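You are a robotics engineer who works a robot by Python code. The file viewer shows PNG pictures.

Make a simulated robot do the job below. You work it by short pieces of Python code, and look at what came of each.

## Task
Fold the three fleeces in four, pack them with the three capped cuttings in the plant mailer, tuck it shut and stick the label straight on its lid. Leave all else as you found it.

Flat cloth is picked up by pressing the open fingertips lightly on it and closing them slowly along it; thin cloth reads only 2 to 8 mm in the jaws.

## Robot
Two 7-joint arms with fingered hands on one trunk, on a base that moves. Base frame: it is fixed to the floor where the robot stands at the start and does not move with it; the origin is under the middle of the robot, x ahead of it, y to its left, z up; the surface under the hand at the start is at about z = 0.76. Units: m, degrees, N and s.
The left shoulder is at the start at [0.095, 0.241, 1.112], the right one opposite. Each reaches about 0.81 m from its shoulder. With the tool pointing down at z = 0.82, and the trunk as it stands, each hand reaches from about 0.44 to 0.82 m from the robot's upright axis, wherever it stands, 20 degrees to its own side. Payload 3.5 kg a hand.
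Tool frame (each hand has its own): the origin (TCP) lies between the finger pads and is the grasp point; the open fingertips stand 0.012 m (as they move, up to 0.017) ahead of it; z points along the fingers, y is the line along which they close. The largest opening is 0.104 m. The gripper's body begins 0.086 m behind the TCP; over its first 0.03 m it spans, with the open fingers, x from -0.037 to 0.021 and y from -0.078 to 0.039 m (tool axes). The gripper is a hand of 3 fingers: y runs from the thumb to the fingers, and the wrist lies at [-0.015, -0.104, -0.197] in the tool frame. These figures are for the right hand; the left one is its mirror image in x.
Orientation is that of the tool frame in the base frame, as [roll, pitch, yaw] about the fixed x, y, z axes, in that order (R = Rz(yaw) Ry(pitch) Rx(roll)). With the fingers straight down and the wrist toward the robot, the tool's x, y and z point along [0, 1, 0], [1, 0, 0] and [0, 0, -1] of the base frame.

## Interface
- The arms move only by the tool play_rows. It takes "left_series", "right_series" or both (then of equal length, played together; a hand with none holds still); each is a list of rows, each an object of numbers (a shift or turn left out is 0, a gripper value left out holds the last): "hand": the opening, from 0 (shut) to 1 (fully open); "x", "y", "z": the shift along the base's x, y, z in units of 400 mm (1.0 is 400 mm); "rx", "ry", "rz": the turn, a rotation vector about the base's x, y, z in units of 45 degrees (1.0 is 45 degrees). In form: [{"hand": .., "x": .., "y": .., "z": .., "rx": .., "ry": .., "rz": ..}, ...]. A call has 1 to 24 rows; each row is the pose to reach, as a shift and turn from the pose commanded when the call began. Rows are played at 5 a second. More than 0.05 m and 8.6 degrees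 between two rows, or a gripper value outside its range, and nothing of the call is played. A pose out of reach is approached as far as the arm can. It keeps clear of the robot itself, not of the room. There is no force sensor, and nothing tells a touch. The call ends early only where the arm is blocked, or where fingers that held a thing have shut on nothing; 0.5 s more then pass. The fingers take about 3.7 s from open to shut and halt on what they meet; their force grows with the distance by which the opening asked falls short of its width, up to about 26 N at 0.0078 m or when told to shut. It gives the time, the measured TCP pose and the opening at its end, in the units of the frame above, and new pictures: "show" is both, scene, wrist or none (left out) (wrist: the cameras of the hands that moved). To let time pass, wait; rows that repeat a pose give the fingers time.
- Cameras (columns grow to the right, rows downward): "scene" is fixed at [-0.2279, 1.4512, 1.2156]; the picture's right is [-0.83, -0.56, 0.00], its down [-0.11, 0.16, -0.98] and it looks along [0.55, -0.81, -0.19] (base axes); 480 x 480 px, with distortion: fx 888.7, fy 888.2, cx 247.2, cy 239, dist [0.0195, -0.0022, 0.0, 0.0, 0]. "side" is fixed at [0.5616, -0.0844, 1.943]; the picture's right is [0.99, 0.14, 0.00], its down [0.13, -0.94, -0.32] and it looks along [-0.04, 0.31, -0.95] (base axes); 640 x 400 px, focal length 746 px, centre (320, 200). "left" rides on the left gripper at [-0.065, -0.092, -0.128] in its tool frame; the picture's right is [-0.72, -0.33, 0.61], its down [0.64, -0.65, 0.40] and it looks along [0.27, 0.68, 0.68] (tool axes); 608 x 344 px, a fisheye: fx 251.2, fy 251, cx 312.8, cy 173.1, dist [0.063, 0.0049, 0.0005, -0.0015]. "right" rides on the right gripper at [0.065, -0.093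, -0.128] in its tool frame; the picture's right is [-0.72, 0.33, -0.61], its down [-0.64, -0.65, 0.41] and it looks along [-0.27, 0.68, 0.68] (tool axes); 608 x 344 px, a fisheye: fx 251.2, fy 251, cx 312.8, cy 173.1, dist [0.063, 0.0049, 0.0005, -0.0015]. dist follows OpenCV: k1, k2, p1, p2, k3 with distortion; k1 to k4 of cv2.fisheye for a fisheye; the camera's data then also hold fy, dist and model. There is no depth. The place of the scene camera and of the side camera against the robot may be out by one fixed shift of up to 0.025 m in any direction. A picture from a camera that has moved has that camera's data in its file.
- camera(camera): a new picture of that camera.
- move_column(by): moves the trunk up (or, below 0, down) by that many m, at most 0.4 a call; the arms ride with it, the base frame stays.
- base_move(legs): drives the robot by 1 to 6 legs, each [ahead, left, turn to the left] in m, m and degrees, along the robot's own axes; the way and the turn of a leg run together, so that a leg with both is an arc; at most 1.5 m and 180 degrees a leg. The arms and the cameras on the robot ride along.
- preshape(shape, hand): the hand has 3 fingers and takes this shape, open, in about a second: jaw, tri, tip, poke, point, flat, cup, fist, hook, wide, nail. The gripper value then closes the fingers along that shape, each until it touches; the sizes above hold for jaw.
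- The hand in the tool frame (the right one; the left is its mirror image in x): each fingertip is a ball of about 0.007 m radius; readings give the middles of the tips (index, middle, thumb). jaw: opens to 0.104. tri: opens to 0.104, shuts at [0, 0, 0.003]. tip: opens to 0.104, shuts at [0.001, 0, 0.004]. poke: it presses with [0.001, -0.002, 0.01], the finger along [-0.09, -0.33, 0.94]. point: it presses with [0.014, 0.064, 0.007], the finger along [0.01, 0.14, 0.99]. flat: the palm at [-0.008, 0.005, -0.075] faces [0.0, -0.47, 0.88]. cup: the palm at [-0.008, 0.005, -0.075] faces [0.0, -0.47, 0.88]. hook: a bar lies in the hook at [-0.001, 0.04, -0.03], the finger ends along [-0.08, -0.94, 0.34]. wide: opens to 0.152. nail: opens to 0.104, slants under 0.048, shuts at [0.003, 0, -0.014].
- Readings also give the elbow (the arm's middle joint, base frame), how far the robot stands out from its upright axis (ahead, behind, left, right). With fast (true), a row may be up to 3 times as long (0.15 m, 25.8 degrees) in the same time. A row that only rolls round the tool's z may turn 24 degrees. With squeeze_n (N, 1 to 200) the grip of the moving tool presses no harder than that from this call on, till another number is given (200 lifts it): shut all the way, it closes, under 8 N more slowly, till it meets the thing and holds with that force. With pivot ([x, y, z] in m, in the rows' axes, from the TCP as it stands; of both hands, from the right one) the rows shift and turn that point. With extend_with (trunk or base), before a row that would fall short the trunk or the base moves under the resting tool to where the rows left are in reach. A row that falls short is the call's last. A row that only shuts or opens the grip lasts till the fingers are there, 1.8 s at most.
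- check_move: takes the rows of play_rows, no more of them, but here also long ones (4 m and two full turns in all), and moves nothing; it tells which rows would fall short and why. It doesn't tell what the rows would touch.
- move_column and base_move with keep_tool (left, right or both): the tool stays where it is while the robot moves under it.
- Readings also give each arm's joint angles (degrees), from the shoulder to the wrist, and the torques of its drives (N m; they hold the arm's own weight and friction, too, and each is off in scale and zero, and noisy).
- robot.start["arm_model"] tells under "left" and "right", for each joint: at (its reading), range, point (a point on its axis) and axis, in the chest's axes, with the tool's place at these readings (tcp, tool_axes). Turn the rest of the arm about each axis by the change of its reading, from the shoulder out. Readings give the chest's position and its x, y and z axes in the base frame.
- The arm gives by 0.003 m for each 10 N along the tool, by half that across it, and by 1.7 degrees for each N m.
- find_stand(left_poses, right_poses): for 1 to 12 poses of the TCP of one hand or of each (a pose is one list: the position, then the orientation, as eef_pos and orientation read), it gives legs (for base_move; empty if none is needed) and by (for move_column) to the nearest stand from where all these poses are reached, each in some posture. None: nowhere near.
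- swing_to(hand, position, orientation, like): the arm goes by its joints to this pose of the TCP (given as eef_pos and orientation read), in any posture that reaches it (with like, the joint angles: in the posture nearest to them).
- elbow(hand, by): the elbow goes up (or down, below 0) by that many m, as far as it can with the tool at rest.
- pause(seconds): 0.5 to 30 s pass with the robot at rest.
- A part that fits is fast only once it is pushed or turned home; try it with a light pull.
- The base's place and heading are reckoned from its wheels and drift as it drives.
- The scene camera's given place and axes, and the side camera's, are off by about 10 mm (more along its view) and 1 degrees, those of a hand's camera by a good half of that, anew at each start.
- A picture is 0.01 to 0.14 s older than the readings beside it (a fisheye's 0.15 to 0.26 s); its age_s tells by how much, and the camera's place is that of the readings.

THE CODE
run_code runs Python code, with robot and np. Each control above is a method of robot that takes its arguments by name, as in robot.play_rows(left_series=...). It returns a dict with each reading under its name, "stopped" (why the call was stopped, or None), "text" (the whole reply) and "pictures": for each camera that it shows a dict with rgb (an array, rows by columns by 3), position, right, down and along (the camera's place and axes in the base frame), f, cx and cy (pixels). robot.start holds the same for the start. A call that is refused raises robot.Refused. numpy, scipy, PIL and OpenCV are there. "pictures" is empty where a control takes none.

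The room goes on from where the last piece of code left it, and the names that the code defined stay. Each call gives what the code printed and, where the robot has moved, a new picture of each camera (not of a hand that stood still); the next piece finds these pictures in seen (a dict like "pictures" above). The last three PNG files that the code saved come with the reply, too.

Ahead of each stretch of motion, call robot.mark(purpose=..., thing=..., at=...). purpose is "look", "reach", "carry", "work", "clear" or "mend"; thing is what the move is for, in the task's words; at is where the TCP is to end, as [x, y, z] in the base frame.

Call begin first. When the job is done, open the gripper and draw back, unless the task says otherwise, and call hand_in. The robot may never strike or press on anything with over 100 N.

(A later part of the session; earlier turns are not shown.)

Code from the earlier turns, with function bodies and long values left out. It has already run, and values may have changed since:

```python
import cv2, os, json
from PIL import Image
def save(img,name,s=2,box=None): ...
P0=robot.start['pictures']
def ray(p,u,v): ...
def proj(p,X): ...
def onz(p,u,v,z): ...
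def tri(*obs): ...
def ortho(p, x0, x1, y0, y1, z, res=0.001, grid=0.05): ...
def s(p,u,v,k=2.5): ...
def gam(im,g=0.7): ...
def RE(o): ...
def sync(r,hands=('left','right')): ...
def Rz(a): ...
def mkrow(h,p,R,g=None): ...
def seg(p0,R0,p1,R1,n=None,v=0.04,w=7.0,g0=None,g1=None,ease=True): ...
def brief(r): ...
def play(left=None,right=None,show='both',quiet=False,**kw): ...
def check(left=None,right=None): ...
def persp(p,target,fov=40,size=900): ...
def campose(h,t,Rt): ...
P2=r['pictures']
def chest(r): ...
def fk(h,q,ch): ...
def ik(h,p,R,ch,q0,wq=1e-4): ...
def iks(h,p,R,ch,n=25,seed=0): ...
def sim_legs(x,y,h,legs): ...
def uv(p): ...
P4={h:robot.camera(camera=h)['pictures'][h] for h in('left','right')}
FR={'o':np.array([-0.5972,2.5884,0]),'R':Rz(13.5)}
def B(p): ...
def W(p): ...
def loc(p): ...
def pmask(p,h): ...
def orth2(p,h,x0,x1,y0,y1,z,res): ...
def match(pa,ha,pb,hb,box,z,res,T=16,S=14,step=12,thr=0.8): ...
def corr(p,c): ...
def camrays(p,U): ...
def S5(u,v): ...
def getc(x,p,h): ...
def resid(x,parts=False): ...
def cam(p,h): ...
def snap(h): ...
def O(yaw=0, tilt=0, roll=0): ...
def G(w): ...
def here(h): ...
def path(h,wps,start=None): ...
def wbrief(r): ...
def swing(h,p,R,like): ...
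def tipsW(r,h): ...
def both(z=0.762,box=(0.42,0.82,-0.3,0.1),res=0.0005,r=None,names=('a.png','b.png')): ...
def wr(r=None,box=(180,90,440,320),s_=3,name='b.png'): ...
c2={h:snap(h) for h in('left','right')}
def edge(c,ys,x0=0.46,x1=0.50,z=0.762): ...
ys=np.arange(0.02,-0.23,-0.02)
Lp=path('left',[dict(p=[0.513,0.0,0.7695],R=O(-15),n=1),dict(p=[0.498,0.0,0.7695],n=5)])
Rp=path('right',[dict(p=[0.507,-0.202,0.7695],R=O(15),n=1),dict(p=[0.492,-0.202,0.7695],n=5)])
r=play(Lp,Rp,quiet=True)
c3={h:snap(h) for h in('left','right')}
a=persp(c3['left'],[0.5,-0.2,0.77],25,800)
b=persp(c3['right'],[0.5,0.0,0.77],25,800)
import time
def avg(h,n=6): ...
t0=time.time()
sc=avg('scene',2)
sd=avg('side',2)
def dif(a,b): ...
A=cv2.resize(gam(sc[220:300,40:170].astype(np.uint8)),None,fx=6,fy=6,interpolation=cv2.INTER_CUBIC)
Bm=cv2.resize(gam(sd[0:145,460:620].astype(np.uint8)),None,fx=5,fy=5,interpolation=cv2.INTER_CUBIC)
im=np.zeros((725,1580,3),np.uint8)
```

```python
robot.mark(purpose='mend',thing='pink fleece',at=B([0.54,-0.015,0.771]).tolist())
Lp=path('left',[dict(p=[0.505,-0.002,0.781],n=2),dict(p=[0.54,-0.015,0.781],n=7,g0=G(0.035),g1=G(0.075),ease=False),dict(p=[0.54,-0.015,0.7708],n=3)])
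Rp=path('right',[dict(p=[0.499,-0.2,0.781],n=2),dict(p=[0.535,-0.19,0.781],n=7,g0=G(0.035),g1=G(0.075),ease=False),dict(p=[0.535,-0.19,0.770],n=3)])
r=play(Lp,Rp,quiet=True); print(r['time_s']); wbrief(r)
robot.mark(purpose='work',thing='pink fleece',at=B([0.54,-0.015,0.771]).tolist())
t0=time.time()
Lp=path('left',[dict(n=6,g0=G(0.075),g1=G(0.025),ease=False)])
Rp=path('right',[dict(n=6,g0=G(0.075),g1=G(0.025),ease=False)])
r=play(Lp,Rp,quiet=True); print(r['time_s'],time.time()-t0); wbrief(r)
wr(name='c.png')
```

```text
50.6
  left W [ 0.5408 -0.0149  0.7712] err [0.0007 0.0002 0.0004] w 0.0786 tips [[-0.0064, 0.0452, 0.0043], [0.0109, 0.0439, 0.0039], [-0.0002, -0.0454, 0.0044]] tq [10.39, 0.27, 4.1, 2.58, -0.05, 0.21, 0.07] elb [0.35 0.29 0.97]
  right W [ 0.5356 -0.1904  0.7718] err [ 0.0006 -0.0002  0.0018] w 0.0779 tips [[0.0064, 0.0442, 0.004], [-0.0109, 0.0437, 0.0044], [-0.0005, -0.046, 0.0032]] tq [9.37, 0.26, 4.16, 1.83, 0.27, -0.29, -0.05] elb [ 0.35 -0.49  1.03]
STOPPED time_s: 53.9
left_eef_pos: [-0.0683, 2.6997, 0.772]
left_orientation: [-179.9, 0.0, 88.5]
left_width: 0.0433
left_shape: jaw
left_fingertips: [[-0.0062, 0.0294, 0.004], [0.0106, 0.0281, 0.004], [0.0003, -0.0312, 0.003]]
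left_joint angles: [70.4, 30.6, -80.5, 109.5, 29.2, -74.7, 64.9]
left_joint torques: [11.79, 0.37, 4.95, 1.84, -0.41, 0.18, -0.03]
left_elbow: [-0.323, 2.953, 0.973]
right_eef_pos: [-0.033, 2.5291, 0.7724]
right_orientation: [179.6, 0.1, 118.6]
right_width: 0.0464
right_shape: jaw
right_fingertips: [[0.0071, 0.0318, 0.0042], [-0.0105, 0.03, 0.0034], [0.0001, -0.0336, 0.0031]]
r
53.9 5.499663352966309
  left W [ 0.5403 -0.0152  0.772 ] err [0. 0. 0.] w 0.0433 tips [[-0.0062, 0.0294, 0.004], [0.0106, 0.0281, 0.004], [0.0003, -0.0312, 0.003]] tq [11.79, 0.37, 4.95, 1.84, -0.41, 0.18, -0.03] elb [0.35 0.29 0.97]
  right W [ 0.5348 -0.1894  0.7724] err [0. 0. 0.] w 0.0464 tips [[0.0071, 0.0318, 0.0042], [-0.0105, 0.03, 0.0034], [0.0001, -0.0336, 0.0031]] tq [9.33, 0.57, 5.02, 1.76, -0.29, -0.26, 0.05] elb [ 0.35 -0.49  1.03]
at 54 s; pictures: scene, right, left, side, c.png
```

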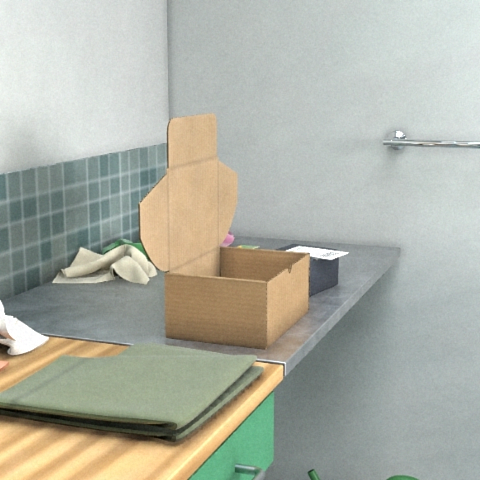

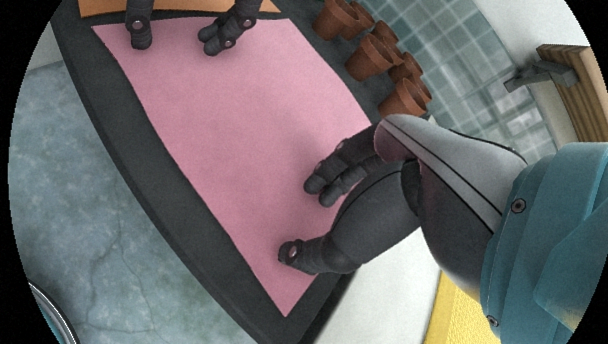

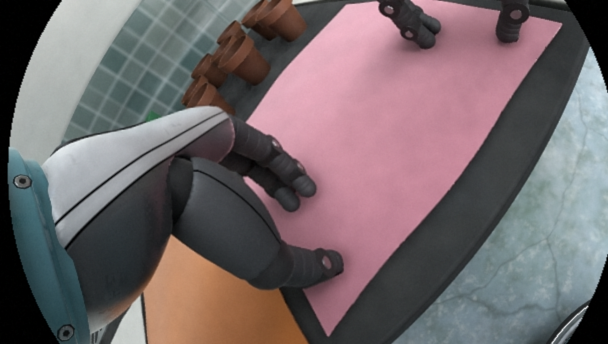

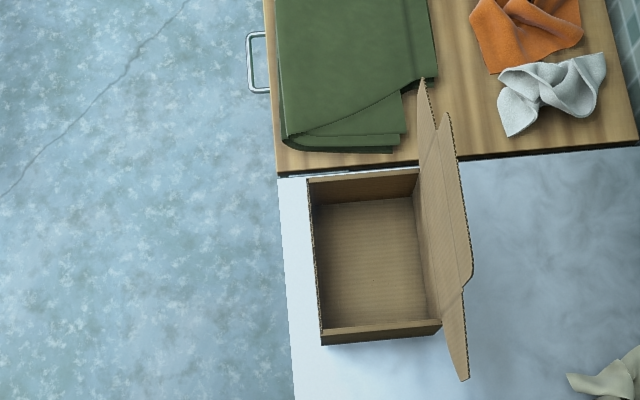

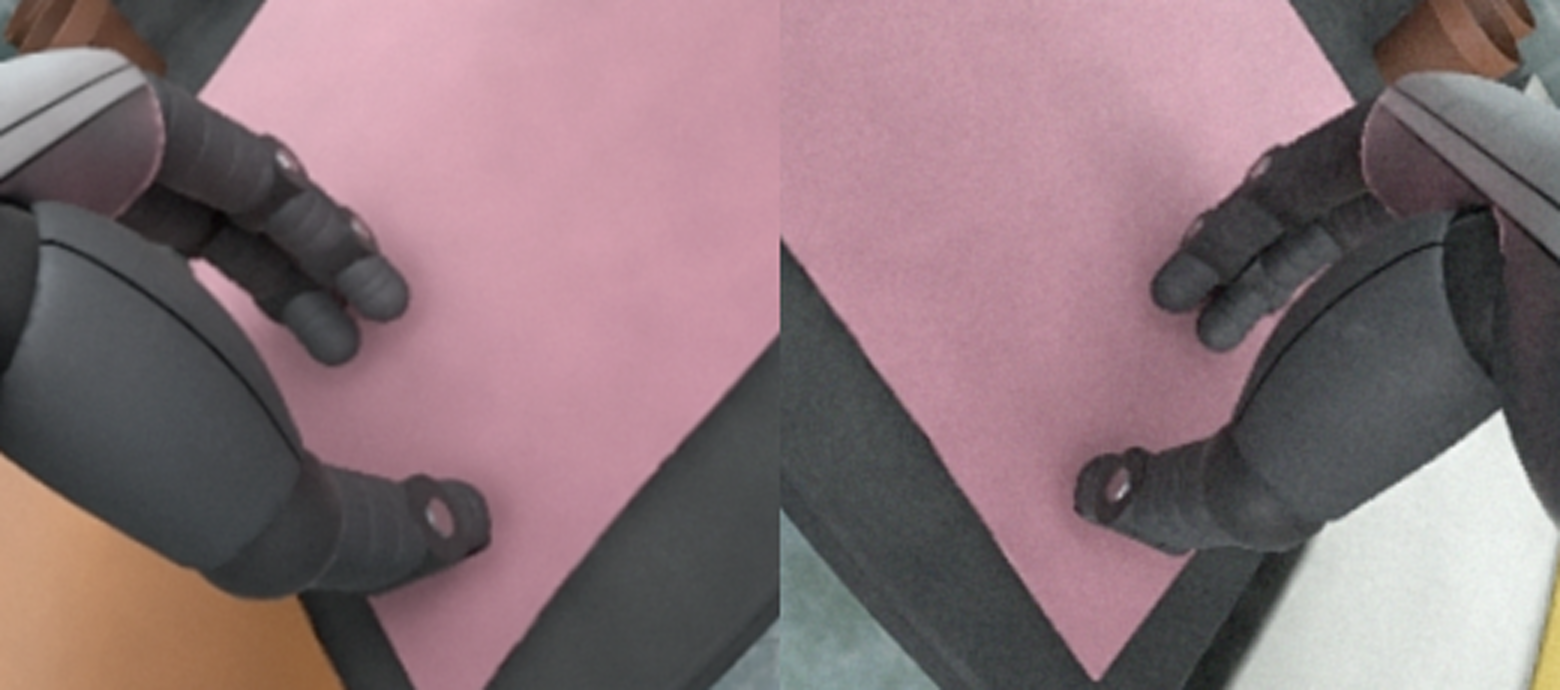

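```python
print(r['stopped'])
def tcp_for(tipW,R,tip_tool): return np.array(tipW)-FR['R'].inv().apply(R.apply(tip_tool))
Rt=O(0,40); ft=[-0.0025,0.046,0.004]
a1=tcp_for([0.505,-0.19,0.785],Rt,ft);a2=tcp_for([0.505,-0.19,0.766],Rt,ft);a3=tcp_for([0.488,-0.19,0.766],Rt,ft)
print(a1,a2,a3)
Rp=path('right',[dict(p=[0.52,-0.19,0.795],n=2),dict(p=[0.47,-0.19,0.795],R=O(6,22),n=5,g0=G(0.046),g1=G(0.065),ease=False),dict(p=a1,R=Rt,n=4,g0=G(0.065),g1=G(0.078)),dict(p=a2,n=3),dict(p=a3,n=5)])
for p_,R_,g in Rp: print(W(p_+R_.apply([0,-0.046,0.003])).round(3),end=' ')
print(check(None,Rp))
Image.fromarray(persp(snap('left'),[0.45,-0.2,0.74],50,900)).save('a.png')
```

```text
stopped in row 4 (right hand): the held thing left the tool; the commanded pose is now the measured one
[ 0.4672 -0.1875  0.7585] [ 0.4672 -0.1875  0.7395] [ 0.4502 -0.1875  0.7395]
[ 0.483 -0.202  0.78 ] [ 0.476 -0.202  0.792] [ 0.466 -0.201  0.788] [ 0.456 -0.199  0.785] [ 0.447 -0.197  0.781] [ 0.437 -0.196  0.778] [ 0.429 -0.194  0.775] [ 0.429 -0.193  0.765] [ 0.431 -0.191  0.75 ] [ 0.432 -0.189  0.736] [ 0.434 -0.187  0.727] [ 0.434 -0.187  0.721] [ 0.434 -0.187  0.713] [ 0.434 -0.187  0.708] [ 0.431 -0.187  0.708] [ 0.427 -0.187  0.708] [ 0.423 -0.188  0.708] [ 0.419 -0.188  0.708] [ 0.417 -0.187  0.708] right hand would fall short: row 6, 7, 8, 9, 10, 11, 12, 13, 14, 15, 16, 17, 18, 19 (row 6: joint 3, 5 at its end (1 is at the shoulder); short by 0.011 m and 5.0 degrees; another posture of the arm reaches the last pose; with extend_with the robot looks for a place from which the rows are in reach)
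right fingertips at the last pose, as now bent (base frame): [[-0.09, 2.523, 0.756], [-0.088, 2.506, 0.755], [-0.138, 2.506, 0.715]]
at 54 s; pictures: scene, side, a.png
```

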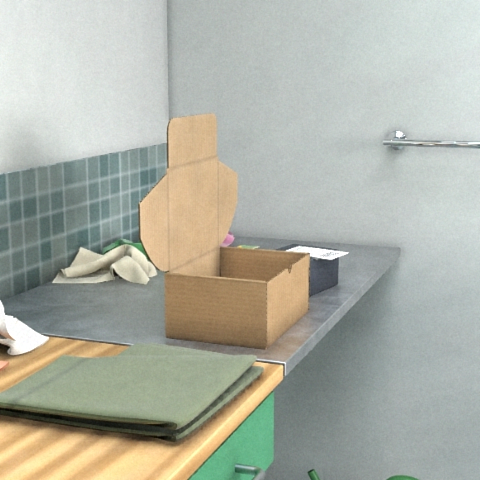

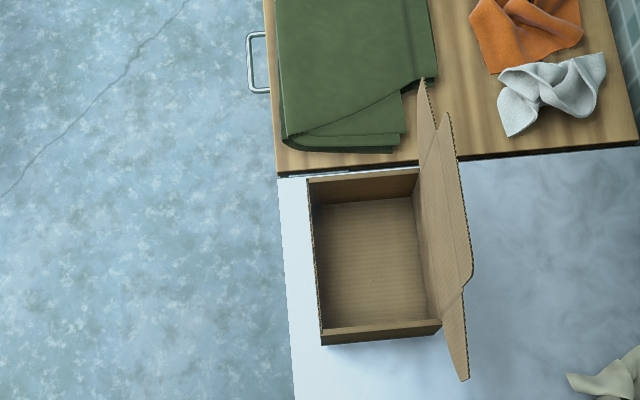

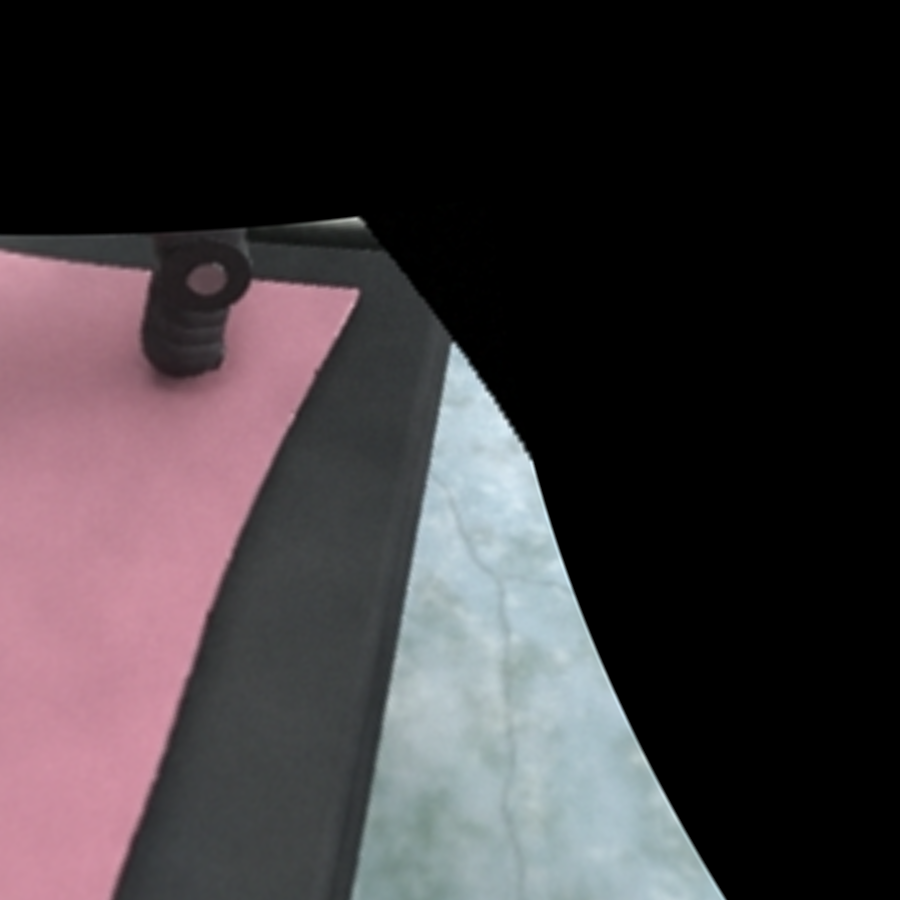

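```python
Rt=O(0,40); ft=[0.0025,0.046,0.004]
a1=tcp_for([0.505,-0.01,0.785],Rt,ft);a2=tcp_for([0.505,-0.01,0.766],Rt,ft);a3=tcp_for([0.488,-0.01,0.766],Rt,ft)
Lp=path('left',[dict(p=[0.525,-0.012,0.795],n=2),dict(p=[0.47,-0.012,0.795],R=O(-6,22),n=5,g0=G(0.046),g1=G(0.065),ease=False),dict(p=a1,R=Rt,n=4,g0=G(0.065),g1=G(0.078)),dict(p=a2,n=3),dict(p=a3,n=5)])
print(check(Lp))
```

```text
every row is in reach
left fingertips at the last pose, as now bent (base frame): [[-0.13, 2.682, 0.755], [-0.135, 2.698, 0.754], [-0.178, 2.676, 0.715]]
at 54 s; pictures: scene, side
```

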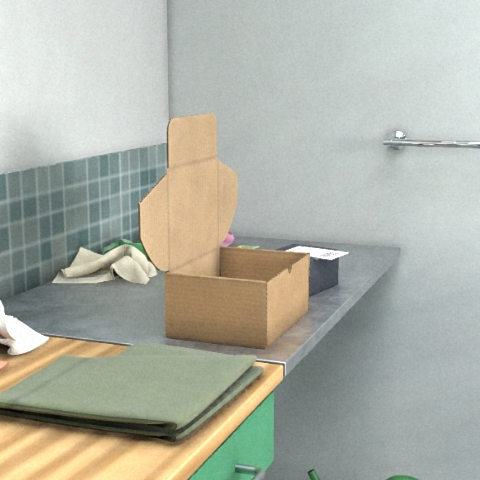

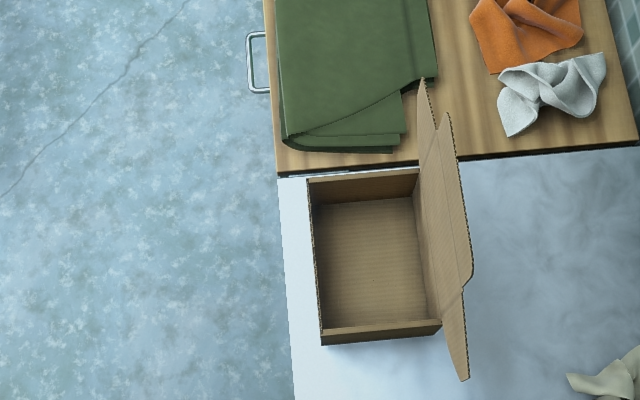

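```python
robot.mark(purpose='mend',thing='pink fleece',at=B(a3).tolist())
a2=tcp_for([0.505,-0.01,0.7655],Rt,ft);a3=tcp_for([0.488,-0.01,0.7655],Rt,ft)
Lp=path('left',[dict(p=[0.525,-0.012,0.795],n=2),dict(p=[0.47,-0.012,0.795],R=O(-6,22),n=5,g0=G(0.046),g1=G(0.065),ease=False),dict(p=a1,R=Rt,n=4,g0=G(0.065),g1=G(0.078)),dict(p=a2,n=3)])
Rp=path('right',[dict(p=[0.53,-0.20,0.81],R=O(15),n=4,g1=G(0.046))])
r=play(Lp,Rp,quiet=True); wbrief(r); print(tipsW(r,'left'))
e0=edge(snap('right'),ys)
t0=time.time();ts=r['time_s']
r=play(path('left',[dict(p=a3,n=5)]),quiet=True); wbrief(r); print(tipsW(r,'left'),time.time()-t0,r['time_s']-ts)
c_=snap('right');print(((edge(c_,ys)-e0)*1000).round(1))
Image.fromarray(gam(persp(c_,[0.49,0.0,0.77],35,900))).save('a.png')
```

```text
left W [ 0.4675 -0.0127  0.7384] err [ 0.0003 -0.0001 -0.0006] w 0.0774 tips [[-0.0053, 0.047, 0.0031], [0.0108, 0.0469, 0.0043], [-0.0001, -0.0472, 0.0029]] tq [6.92, -0.44, 2.74, 3.81, -0.64, 0.01, 0.08] elb [0.28 0.28 0.88]
  right W [ 0.5303 -0.2     0.8094] err [ 0.0003  0.     -0.0006] w 0.0459 tips [[0.0062, 0.0308, 0.0046], [-0.0105, 0.03, 0.0034], [0.0004, -0.0309, 0.0033]] tq [10.98, 0.57, 5.73, 1.7, -0.33, -0.36, 0.07] elb [ 0.35 -0.5   1.05]
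[[ 0.5053 -0.0182  0.7664]
 [ 0.5061 -0.0021  0.7654]
 [ 0.4333 -0.0126  0.7057]]
  left W [ 0.4507 -0.0126  0.7382] err [ 0.0005  0.0001 -0.0008] w 0.0783 tips [[-0.0053, 0.047, 0.0031], [0.0108, 0.0469, 0.0043], [-0.0001, -0.0472, 0.0029]] tq [5.52, -0.64, 1.91, 4.2, -0.19, 0.06, 0.03] elb [0.28 0.27 0.88]
  right W [ 0.5305 -0.2001  0.8093] err [ 0.0005  0.     -0.0007] w 0.0459 tips [[0.0062, 0.0308, 0.0046], [-0.0105, 0.03, 0.0034], [0.0004, -0.0309, 0.0033]] tq [10.62, 0.42, 6.07, 1.52, -0.34, -0.35, 0.03] elb [ 0.35 -0.5   1.05]
[[ 0.4886 -0.018   0.7662]
 [ 0.4893 -0.0019  0.7653]
 [ 0.4166 -0.0125  0.7055]] 2.6366195678710938 1.3999999999999986
[ 2.8 12.6 10.6 -0.1 -0.1 -0.2 -0.1 -0.1 -0.1 -0.1 -0.2 -0.1 -0.1]
at 59 s; pictures: scene, right, left, side, a.png
```

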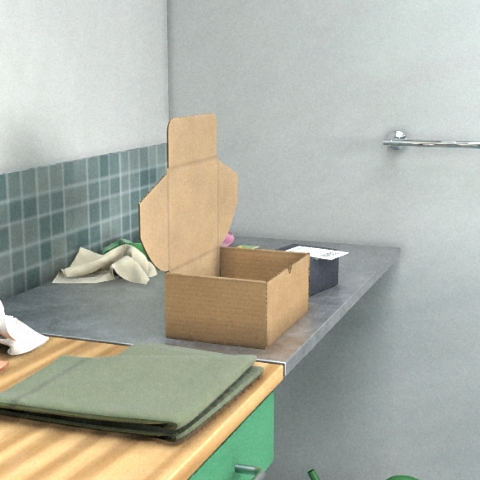

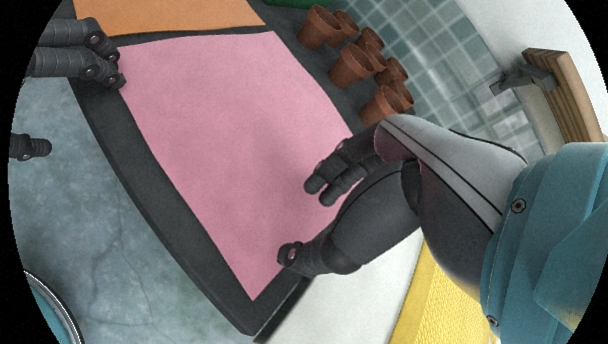

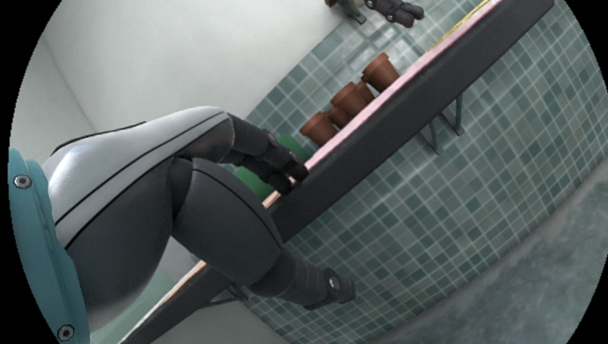

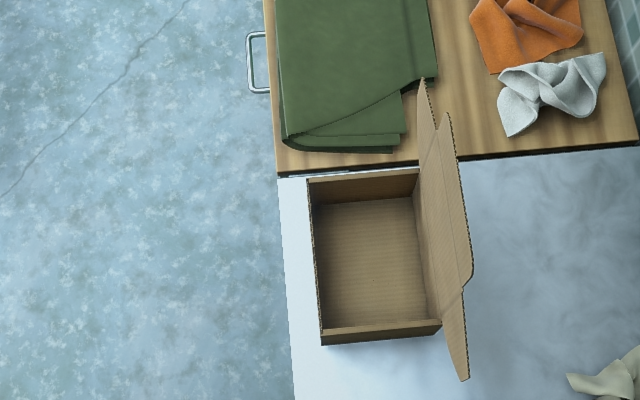

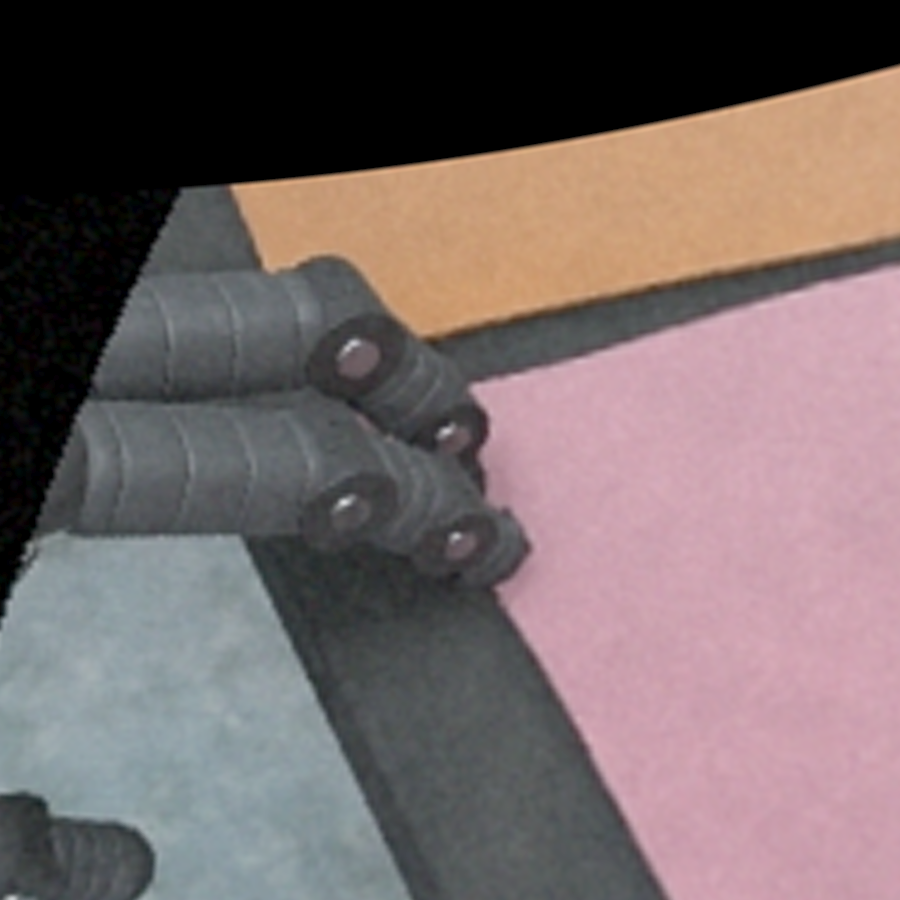

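```python
cl=snap('left'); print(cl['position'])
cl['rgb']=avg('left',5).astype(np.uint8)
def pproj(p,target,fov,size,X):
    t=np.asarray(target,float)-p['position']; t/=np.linalg.norm(t)
    rr=np.cross(t,[0,0,1.]); rr/=np.linalg.norm(rr); dd=np.cross(t,rr)
    d=np.asarray(X)-p['position']; k=(size-1)/2/np.tan(np.radians(fov/2))
    return np.stack([(d@rr)/(d@t)*k+(size-1)/2,(d@dd)/(d@t)*k+(size-1)/2],-1)
def pray(p,target,fov,size,u,v):
    t=np.asarray(target,float)-p['position']; t/=np.linalg.norm(t)
    rr=np.cross(t,[0,0,1.]); rr/=np.linalg.norm(rr); dd=np.cross(t,rr)
    k=(size-1)/2/np.tan(np.radians(fov/2))
    return (p,*proj(p,p['position']+t+rr*(u-(size-1)/2)/k+dd*(v-(size-1)/2)/k))
tg=[0.488,-0.03,0.765]
im=gam(persp(cl,tg,35,1200),0.55).copy()
for t in tipsW(r,'left')[:2]:
    u=pproj(cl,tg,35,1200,t); rad=0.007/np.linalg.norm(t-cl['position'])*600/np.tan(np.radians(17.5)); cv2.circle(im,tuple(u.astype(int)),int(rad),(0,255,0),1)
for z in(0.755,0.76,0.765):
    for X in([0.483,-0.06,z],[0.484,-0.045,z],[0.452,-0.06,z]):
        u=pproj(cl,tg,35,1200,X).astype(int); cv2.drawMarker(im,tuple(u),(255,0,0) if X[0]>0.47 else (0,0,255),0,12,1)
Image.fromarray(im).save('a.png')
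```

```text
[ 0.3013 -0.077   0.7727]
at 59 s; pictures: a.png
```

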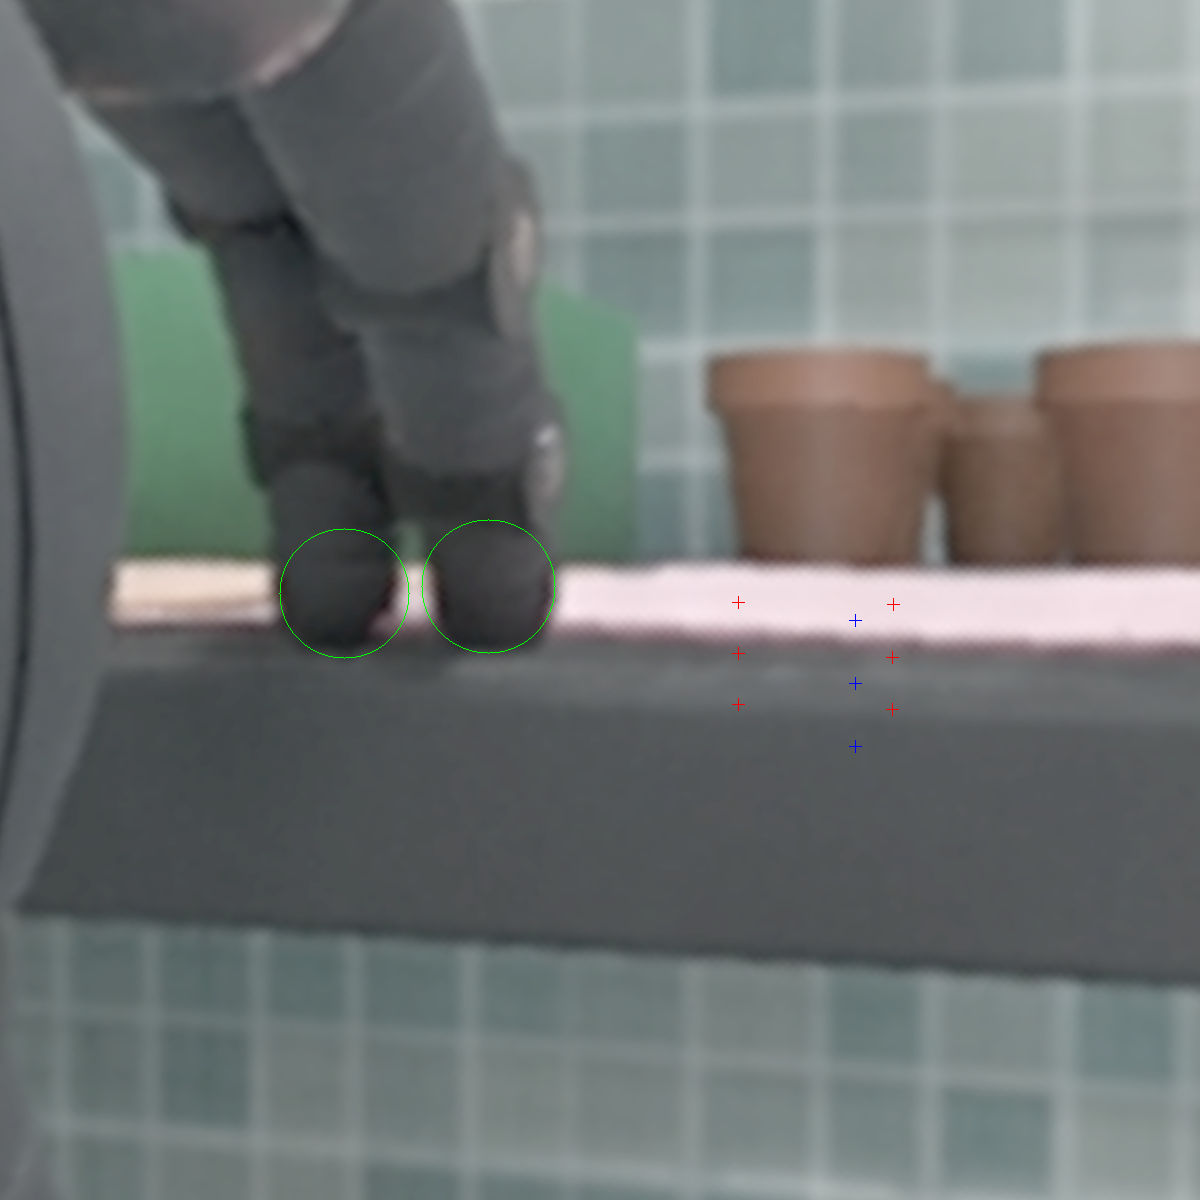

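```python
b1=a3+[0.002,0,-0.0035]; b2=b1+[0.02,0,0]
robot.mark(purpose='mend',thing='pink fleece',at=B(b2).tolist())
r=play(path('left',[dict(p=b1,n=2)]),quiet=True); wbrief(r); print(tipsW(r,'left'))
r=play(path('left',[dict(p=b2,n=6)]),quiet=True); wbrief(r); print(tipsW(r,'left'))
c_=snap('right');print(((edge(c_,ys)-e0)*1000).round(1))
cl=snap('left')
Image.fromarray(np.concatenate([gam(persp(c_,[0.49,0.0,0.77],35,800)),gam(persp(cl,[0.5,-0.03,0.765],35,800),0.55)],1)).save('a.png')
```

```text
left W [ 0.4516 -0.0128  0.7374] err [-0.0005 -0.0004  0.0019] w 0.0766 tips [[-0.0057, 0.0462, 0.0043], [0.0109, 0.0473, 0.0028], [-0.0001, -0.0472, 0.0029]] tq [4.49, 0.87, 1.41, 3.1, 0.76, 0.3, 0.01] elb [0.27 0.27 0.88]
  right W [ 0.5299 -0.2     0.8093] err [-0.     -0.0001 -0.0007] w 0.0459 tips [[0.0062, 0.0308, 0.0046], [-0.0105, 0.03, 0.0034], [0.0004, -0.0309, 0.0033]] tq [10.32, 0.07, 5.73, 1.71, -0.23, -0.31, -0.01] elb [ 0.35 -0.5   1.05]
[[ 0.4894 -0.0183  0.7644]
 [ 0.4892 -0.0017  0.7661]
 [ 0.4178 -0.0131  0.7044]]
  left W [ 0.4701 -0.0133  0.7378] err [-0.0019 -0.0013  0.0023] w 0.0774 tips [[-0.0057, 0.0462, 0.0043], [0.0108, 0.0468, 0.0043], [-0.0001, -0.0472, 0.0029]] tq [6.73, 0.35, 2.73, 1.71, 0.85, 0.3, 0.06] elb [0.28 0.27 0.88]
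  right W [ 0.5297 -0.2     0.8097] err [-0.0002 -0.0001 -0.0003] w 0.0459 tips [[0.0062, 0.0308, 0.0046], [-0.0105, 0.03, 0.0034], [0.0004, -0.0309, 0.0033]] tq [10.97, 0.32, 5.86, 1.97, -0.31, -0.31, 0.07] elb [ 0.35 -0.5   1.05]
[[ 0.5078 -0.019   0.7648]
 [ 0.5083 -0.0025  0.7652]
 [ 0.4363 -0.0134  0.7047]]
[-8.4 -5.9 -0.5 -0.1  0.  -0.2 -0.2 -0.1 -0.1  0.4 -0.1  0.   0.3]
at 61 s; pictures: scene, left, side, a.png
```

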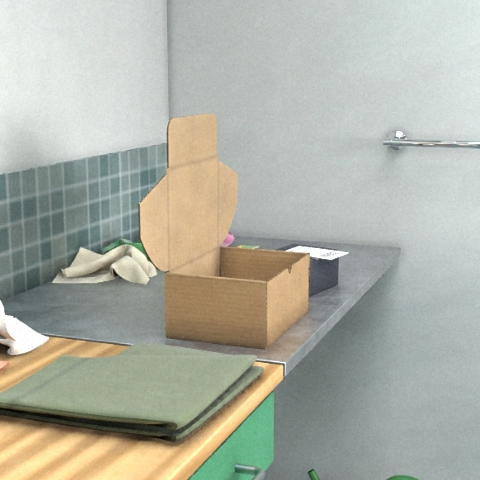

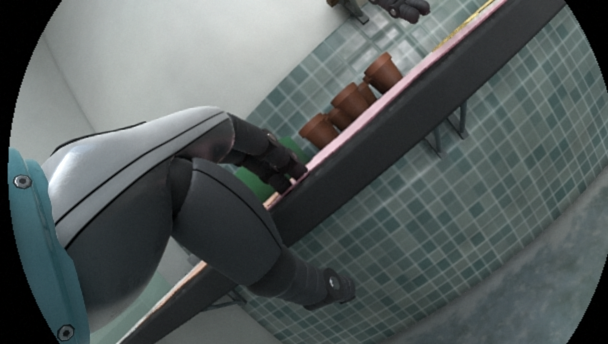

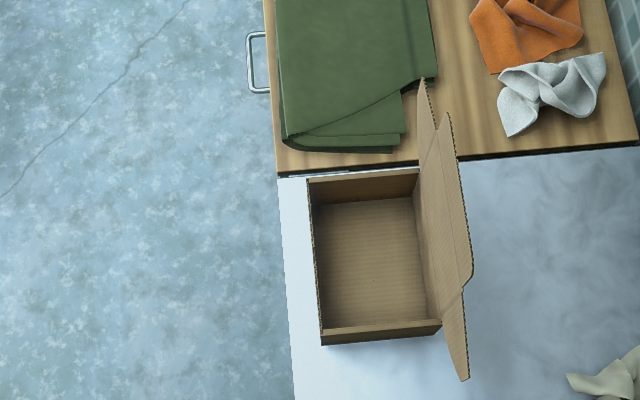

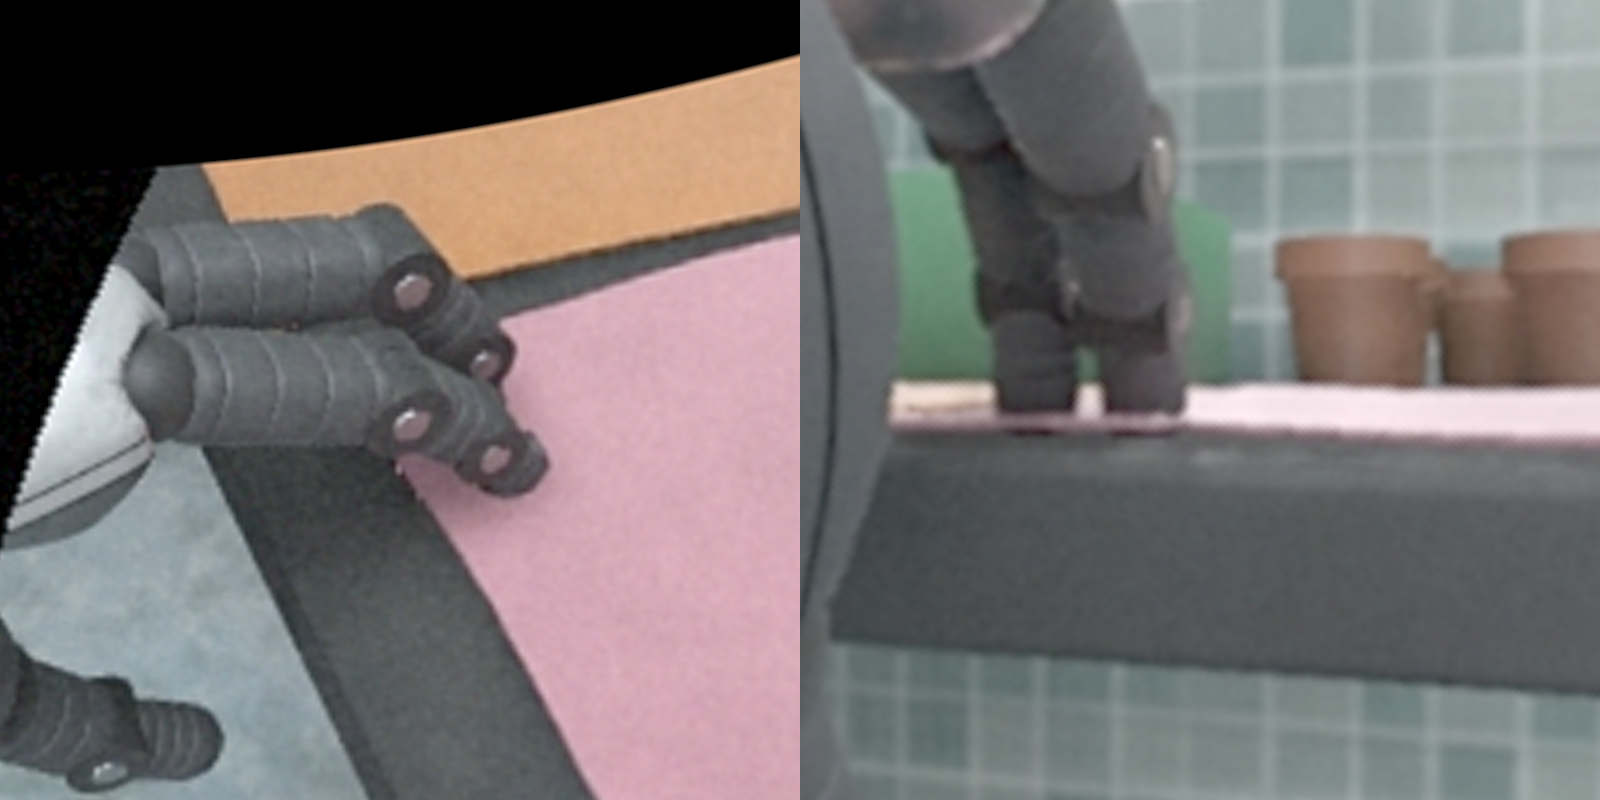

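```python
c_=snap('right'); c_['rgb']=avg('right',3).astype(np.uint8)
A=ortho(c_,0.44,0.78,-0.26,0.32,0.7615,res=0.0005,grid=0)
Bm=ortho(cam(P4['right'],'right'),0.438,0.778,-0.2595,0.3205,0.7615,res=0.0005,grid=0)
n=min(A.shape[0],Bm.shape[0]);m=min(A.shape[1],Bm.shape[1])
im=np.stack([A[:n,:m,0],Bm[:n,:m,0],Bm[:n,:m,0]],-1)
Image.fromarray(im).save('a.png')
save(gam(P2['left']['rgb']),'b.png',5,(80,220,360,344))
Image.fromarray(np.concatenate([gam(persp(cam(P4['left'],'left'),[0.7,0.6,0.8],60,800)),gam(persp(cam(P4['left'],'left'),[0.9,0.25,0.8],45,800))],1)).save('c.png')
```

```text
at 61 s; pictures: a.png, b.png, c.png
```

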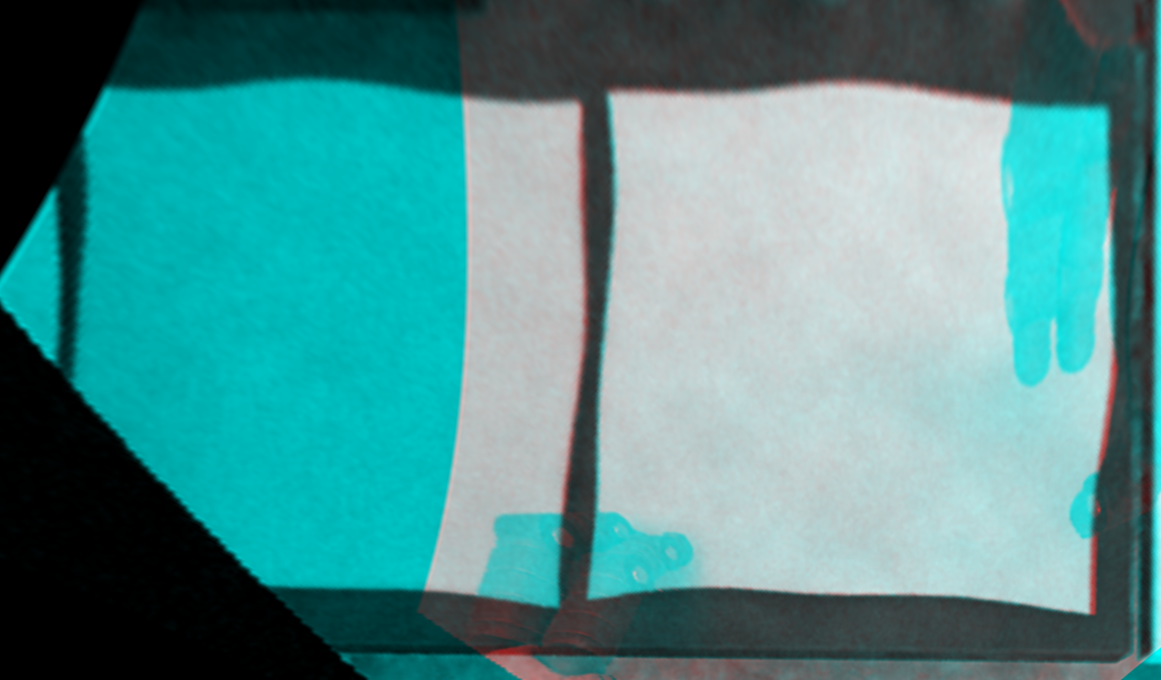

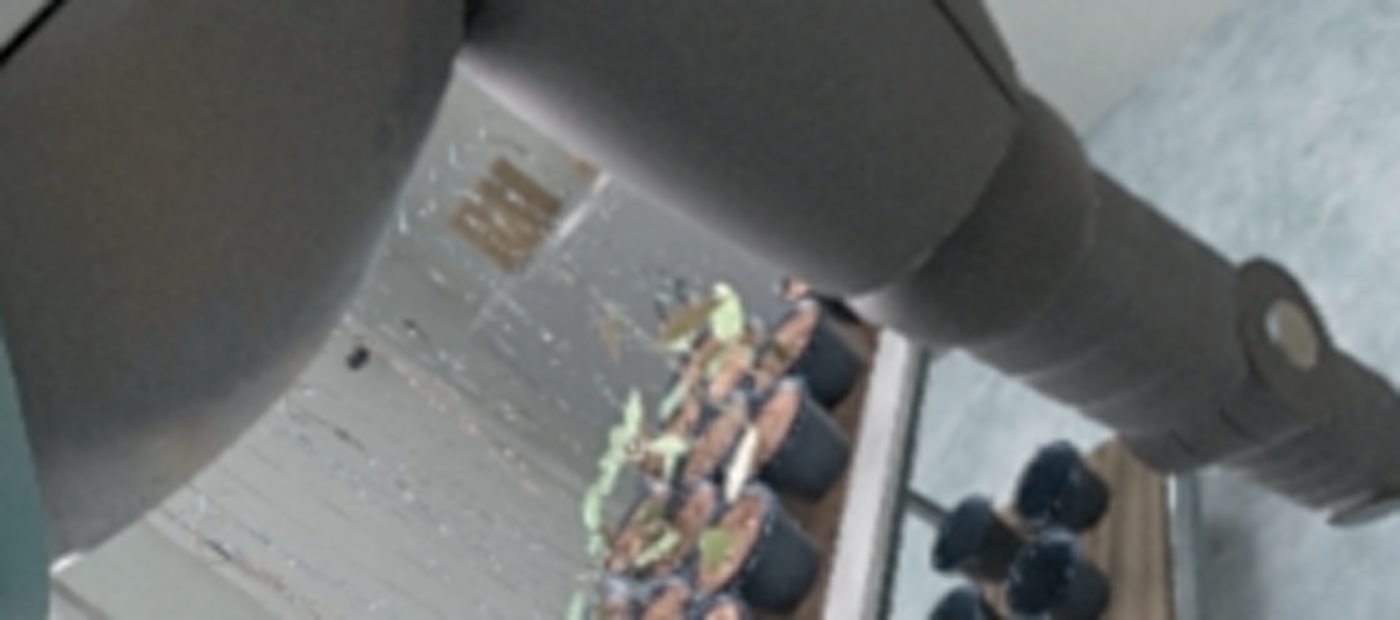

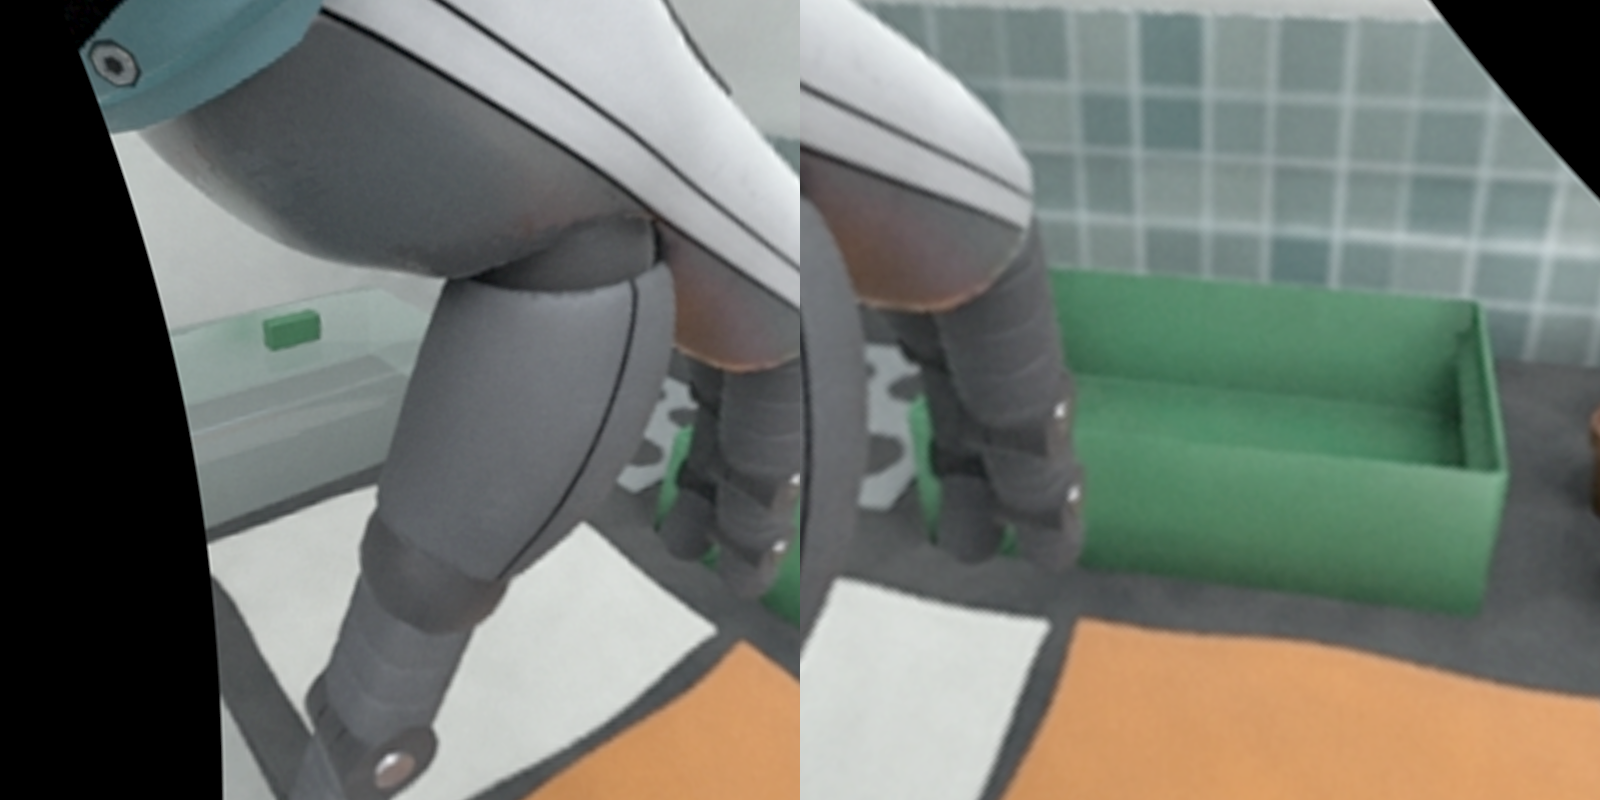

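```python
def Wb(p): return W(p)
pts=np.array([[-1.2,0.3,.76],[-1.2,-0.5,.76],[-1.2,-1.5,.76],[-1.2,-2.5,.76],[-0.5,-3.2,.76],[-2,-1,0.76],[-2,0.5,0.76]])
for yaw,pos,tilt in[(-140,[-0.1,-0.78,1.25],30),(-150,[-0.15,-0.75,1.25],30),(-130,[0.0,-0.85,1.25],30),(-120,[0.05,-0.9,1.25],30)]:
    Rt=O(yaw,tilt)
    print(yaw,tilt,proj(campose('right',B(pos),Rt),B(pts)).round().tolist())
    Rp=path('right',[dict(p=[0.5,-0.3,0.95],R=O(0,10),n=4),dict(p=[0.38,-0.72,1.15],R=O(yaw/2,25),n=10),dict(p=pos,R=Rt,n=10)])
    print(check(None,Rp)[:250])
```

```text
-140 30 [[458.0, 421.0], [373.0, 313.0], [271.0, 172.0], [214.0, 85.0], [132.0, 16.0], [358.0, 228.0], [467.0, 367.0]]
right hand would fall short: row 6, 7, 8, 9, 10 (row 6: joint 4 at its end (1 is at the shoulder); short by 0.032 m and 5.0 degrees; another posture of the arm reaches the last pose; with extend_with the robot looks for a place from which the rows ar
-150 30 [[436.0, 381.0], [346.0, 281.0], [235.0, 143.0], [173.0, 56.0], [83.0, -13.0], [328.0, 196.0], [441.0, 328.0]]
right hand would fall short: row 6, 7, 8, 9, 20, 21, 22, 23, 24 (row 6: joint 4 at its end (1 is at the shoulder); short by 0.032 m and 5.0 degrees; another posture of the arm reaches the last pose; with extend_with the robot looks for a place from w
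-130 30 [[481.0, 463.0], [404.0, 352.0], [311.0, 208.0], [257.0, 120.0], [181.0, 49.0], [391.0, 266.0], [493.0, 410.0]]
right hand would fall short: row 6, 7, 8, 9, 10 (row 6: joint 4 at its end (1 is at the shoulder); short by 0.032 m and 4.0 degrees; another posture of the arm reaches the last pose; with extend_with the robot looks for a place from which the rows ar
-120 30 [[500.0, 513.0], [430.0, 395.0], [343.0, 244.0], [292.0, 153.0], [220.0, 80.0], [420.0, 305.0], [517.0, 459.0]]
right hand would fall short: row 6, 7, 8, 9 (row 6: joint 4 at its end (1 is at the shoulder); short by 0.032 m and 4.0 degrees; another posture of the arm reaches the last pose; with extend_with the robot looks for a place from which the rows are in
at 61 s; pictures: scene, side
```

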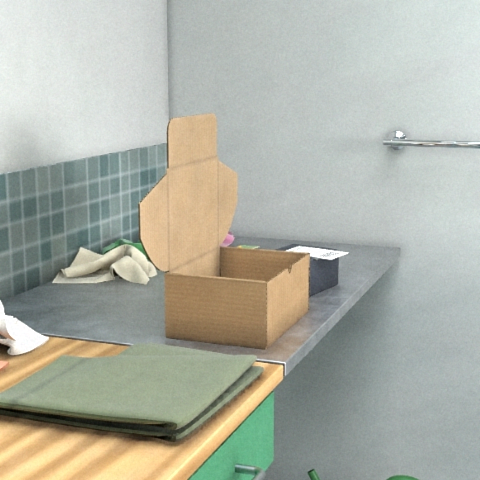

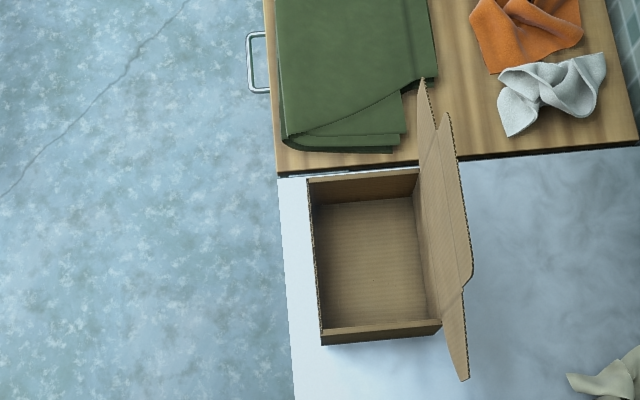

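```python
pos=[-0.12,-0.80,1.25];Rt=O(-145,25)
Rp=path('right',[dict(p=[0.60,-0.35,0.97],R=O(-5,10),n=5,ease=False),dict(p=[0.42,-0.76,1.15],R=O(-70,22),n=11,ease=False),dict(p=pos,R=Rt,n=14)])
Lp=path('left',[dict(p=[0.46,-0.013,0.76],n=2),dict(p=[0.44,-0.01,0.82],R=O(-5,25),n=4),dict(p=[0.52,0.04,0.90],R=O(-10,0),n=6)])
print(check(None,Rp[::2])[:250]); t_=check(Lp); print(t_[:250])
if 'every row' in check(None,Rp[::2]) and 'every row' in t_:
    robot.mark(purpose='look',thing='fleeces',at=B(pos).tolist())
    r=play(Lp,Rp); P5=r['pictures']; save(P5['right']['rgb'],'a.png',2.5)
```

```text
every row is in reach
right fingertips at the last pose, as now bent (base frame): [[-0.518, 1.763, 1.254], [-0.531, 1.774, 1.254], [-0.488, 1.811, 1.229]]
every row is in reach
left fingertips at the last pose, as now bent (base frame): [[-0.054, 2.746, 0.895], [-0.055, 2.763, 0.895], [-0.147, 2.746, 0.896]]
t 68.2 stopped None base [-0.5592, 2.5146, 13.5] chest [-0.4838, 2.5338, 1.1173]
  left [-0.1007, 2.7486, 0.8992] [179.9, 0.2, 93.5] w 0.0775 q [74.6, 38.4, -62.6, 125.8, 43.0, -94.1, 62.6] elb [-0.338, 2.989, 1.009]
  right [-0.5266, 1.7825, 1.2492] [155.1, 0.3, -41.4] w 0.0459 q [83.3, 146.7, -42.4, 85.2, -143.9, 110.6, -122.0] elb [-0.581, 2.076, 1.211]
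at 68 s; pictures: scene, right, left, side, a.png
```

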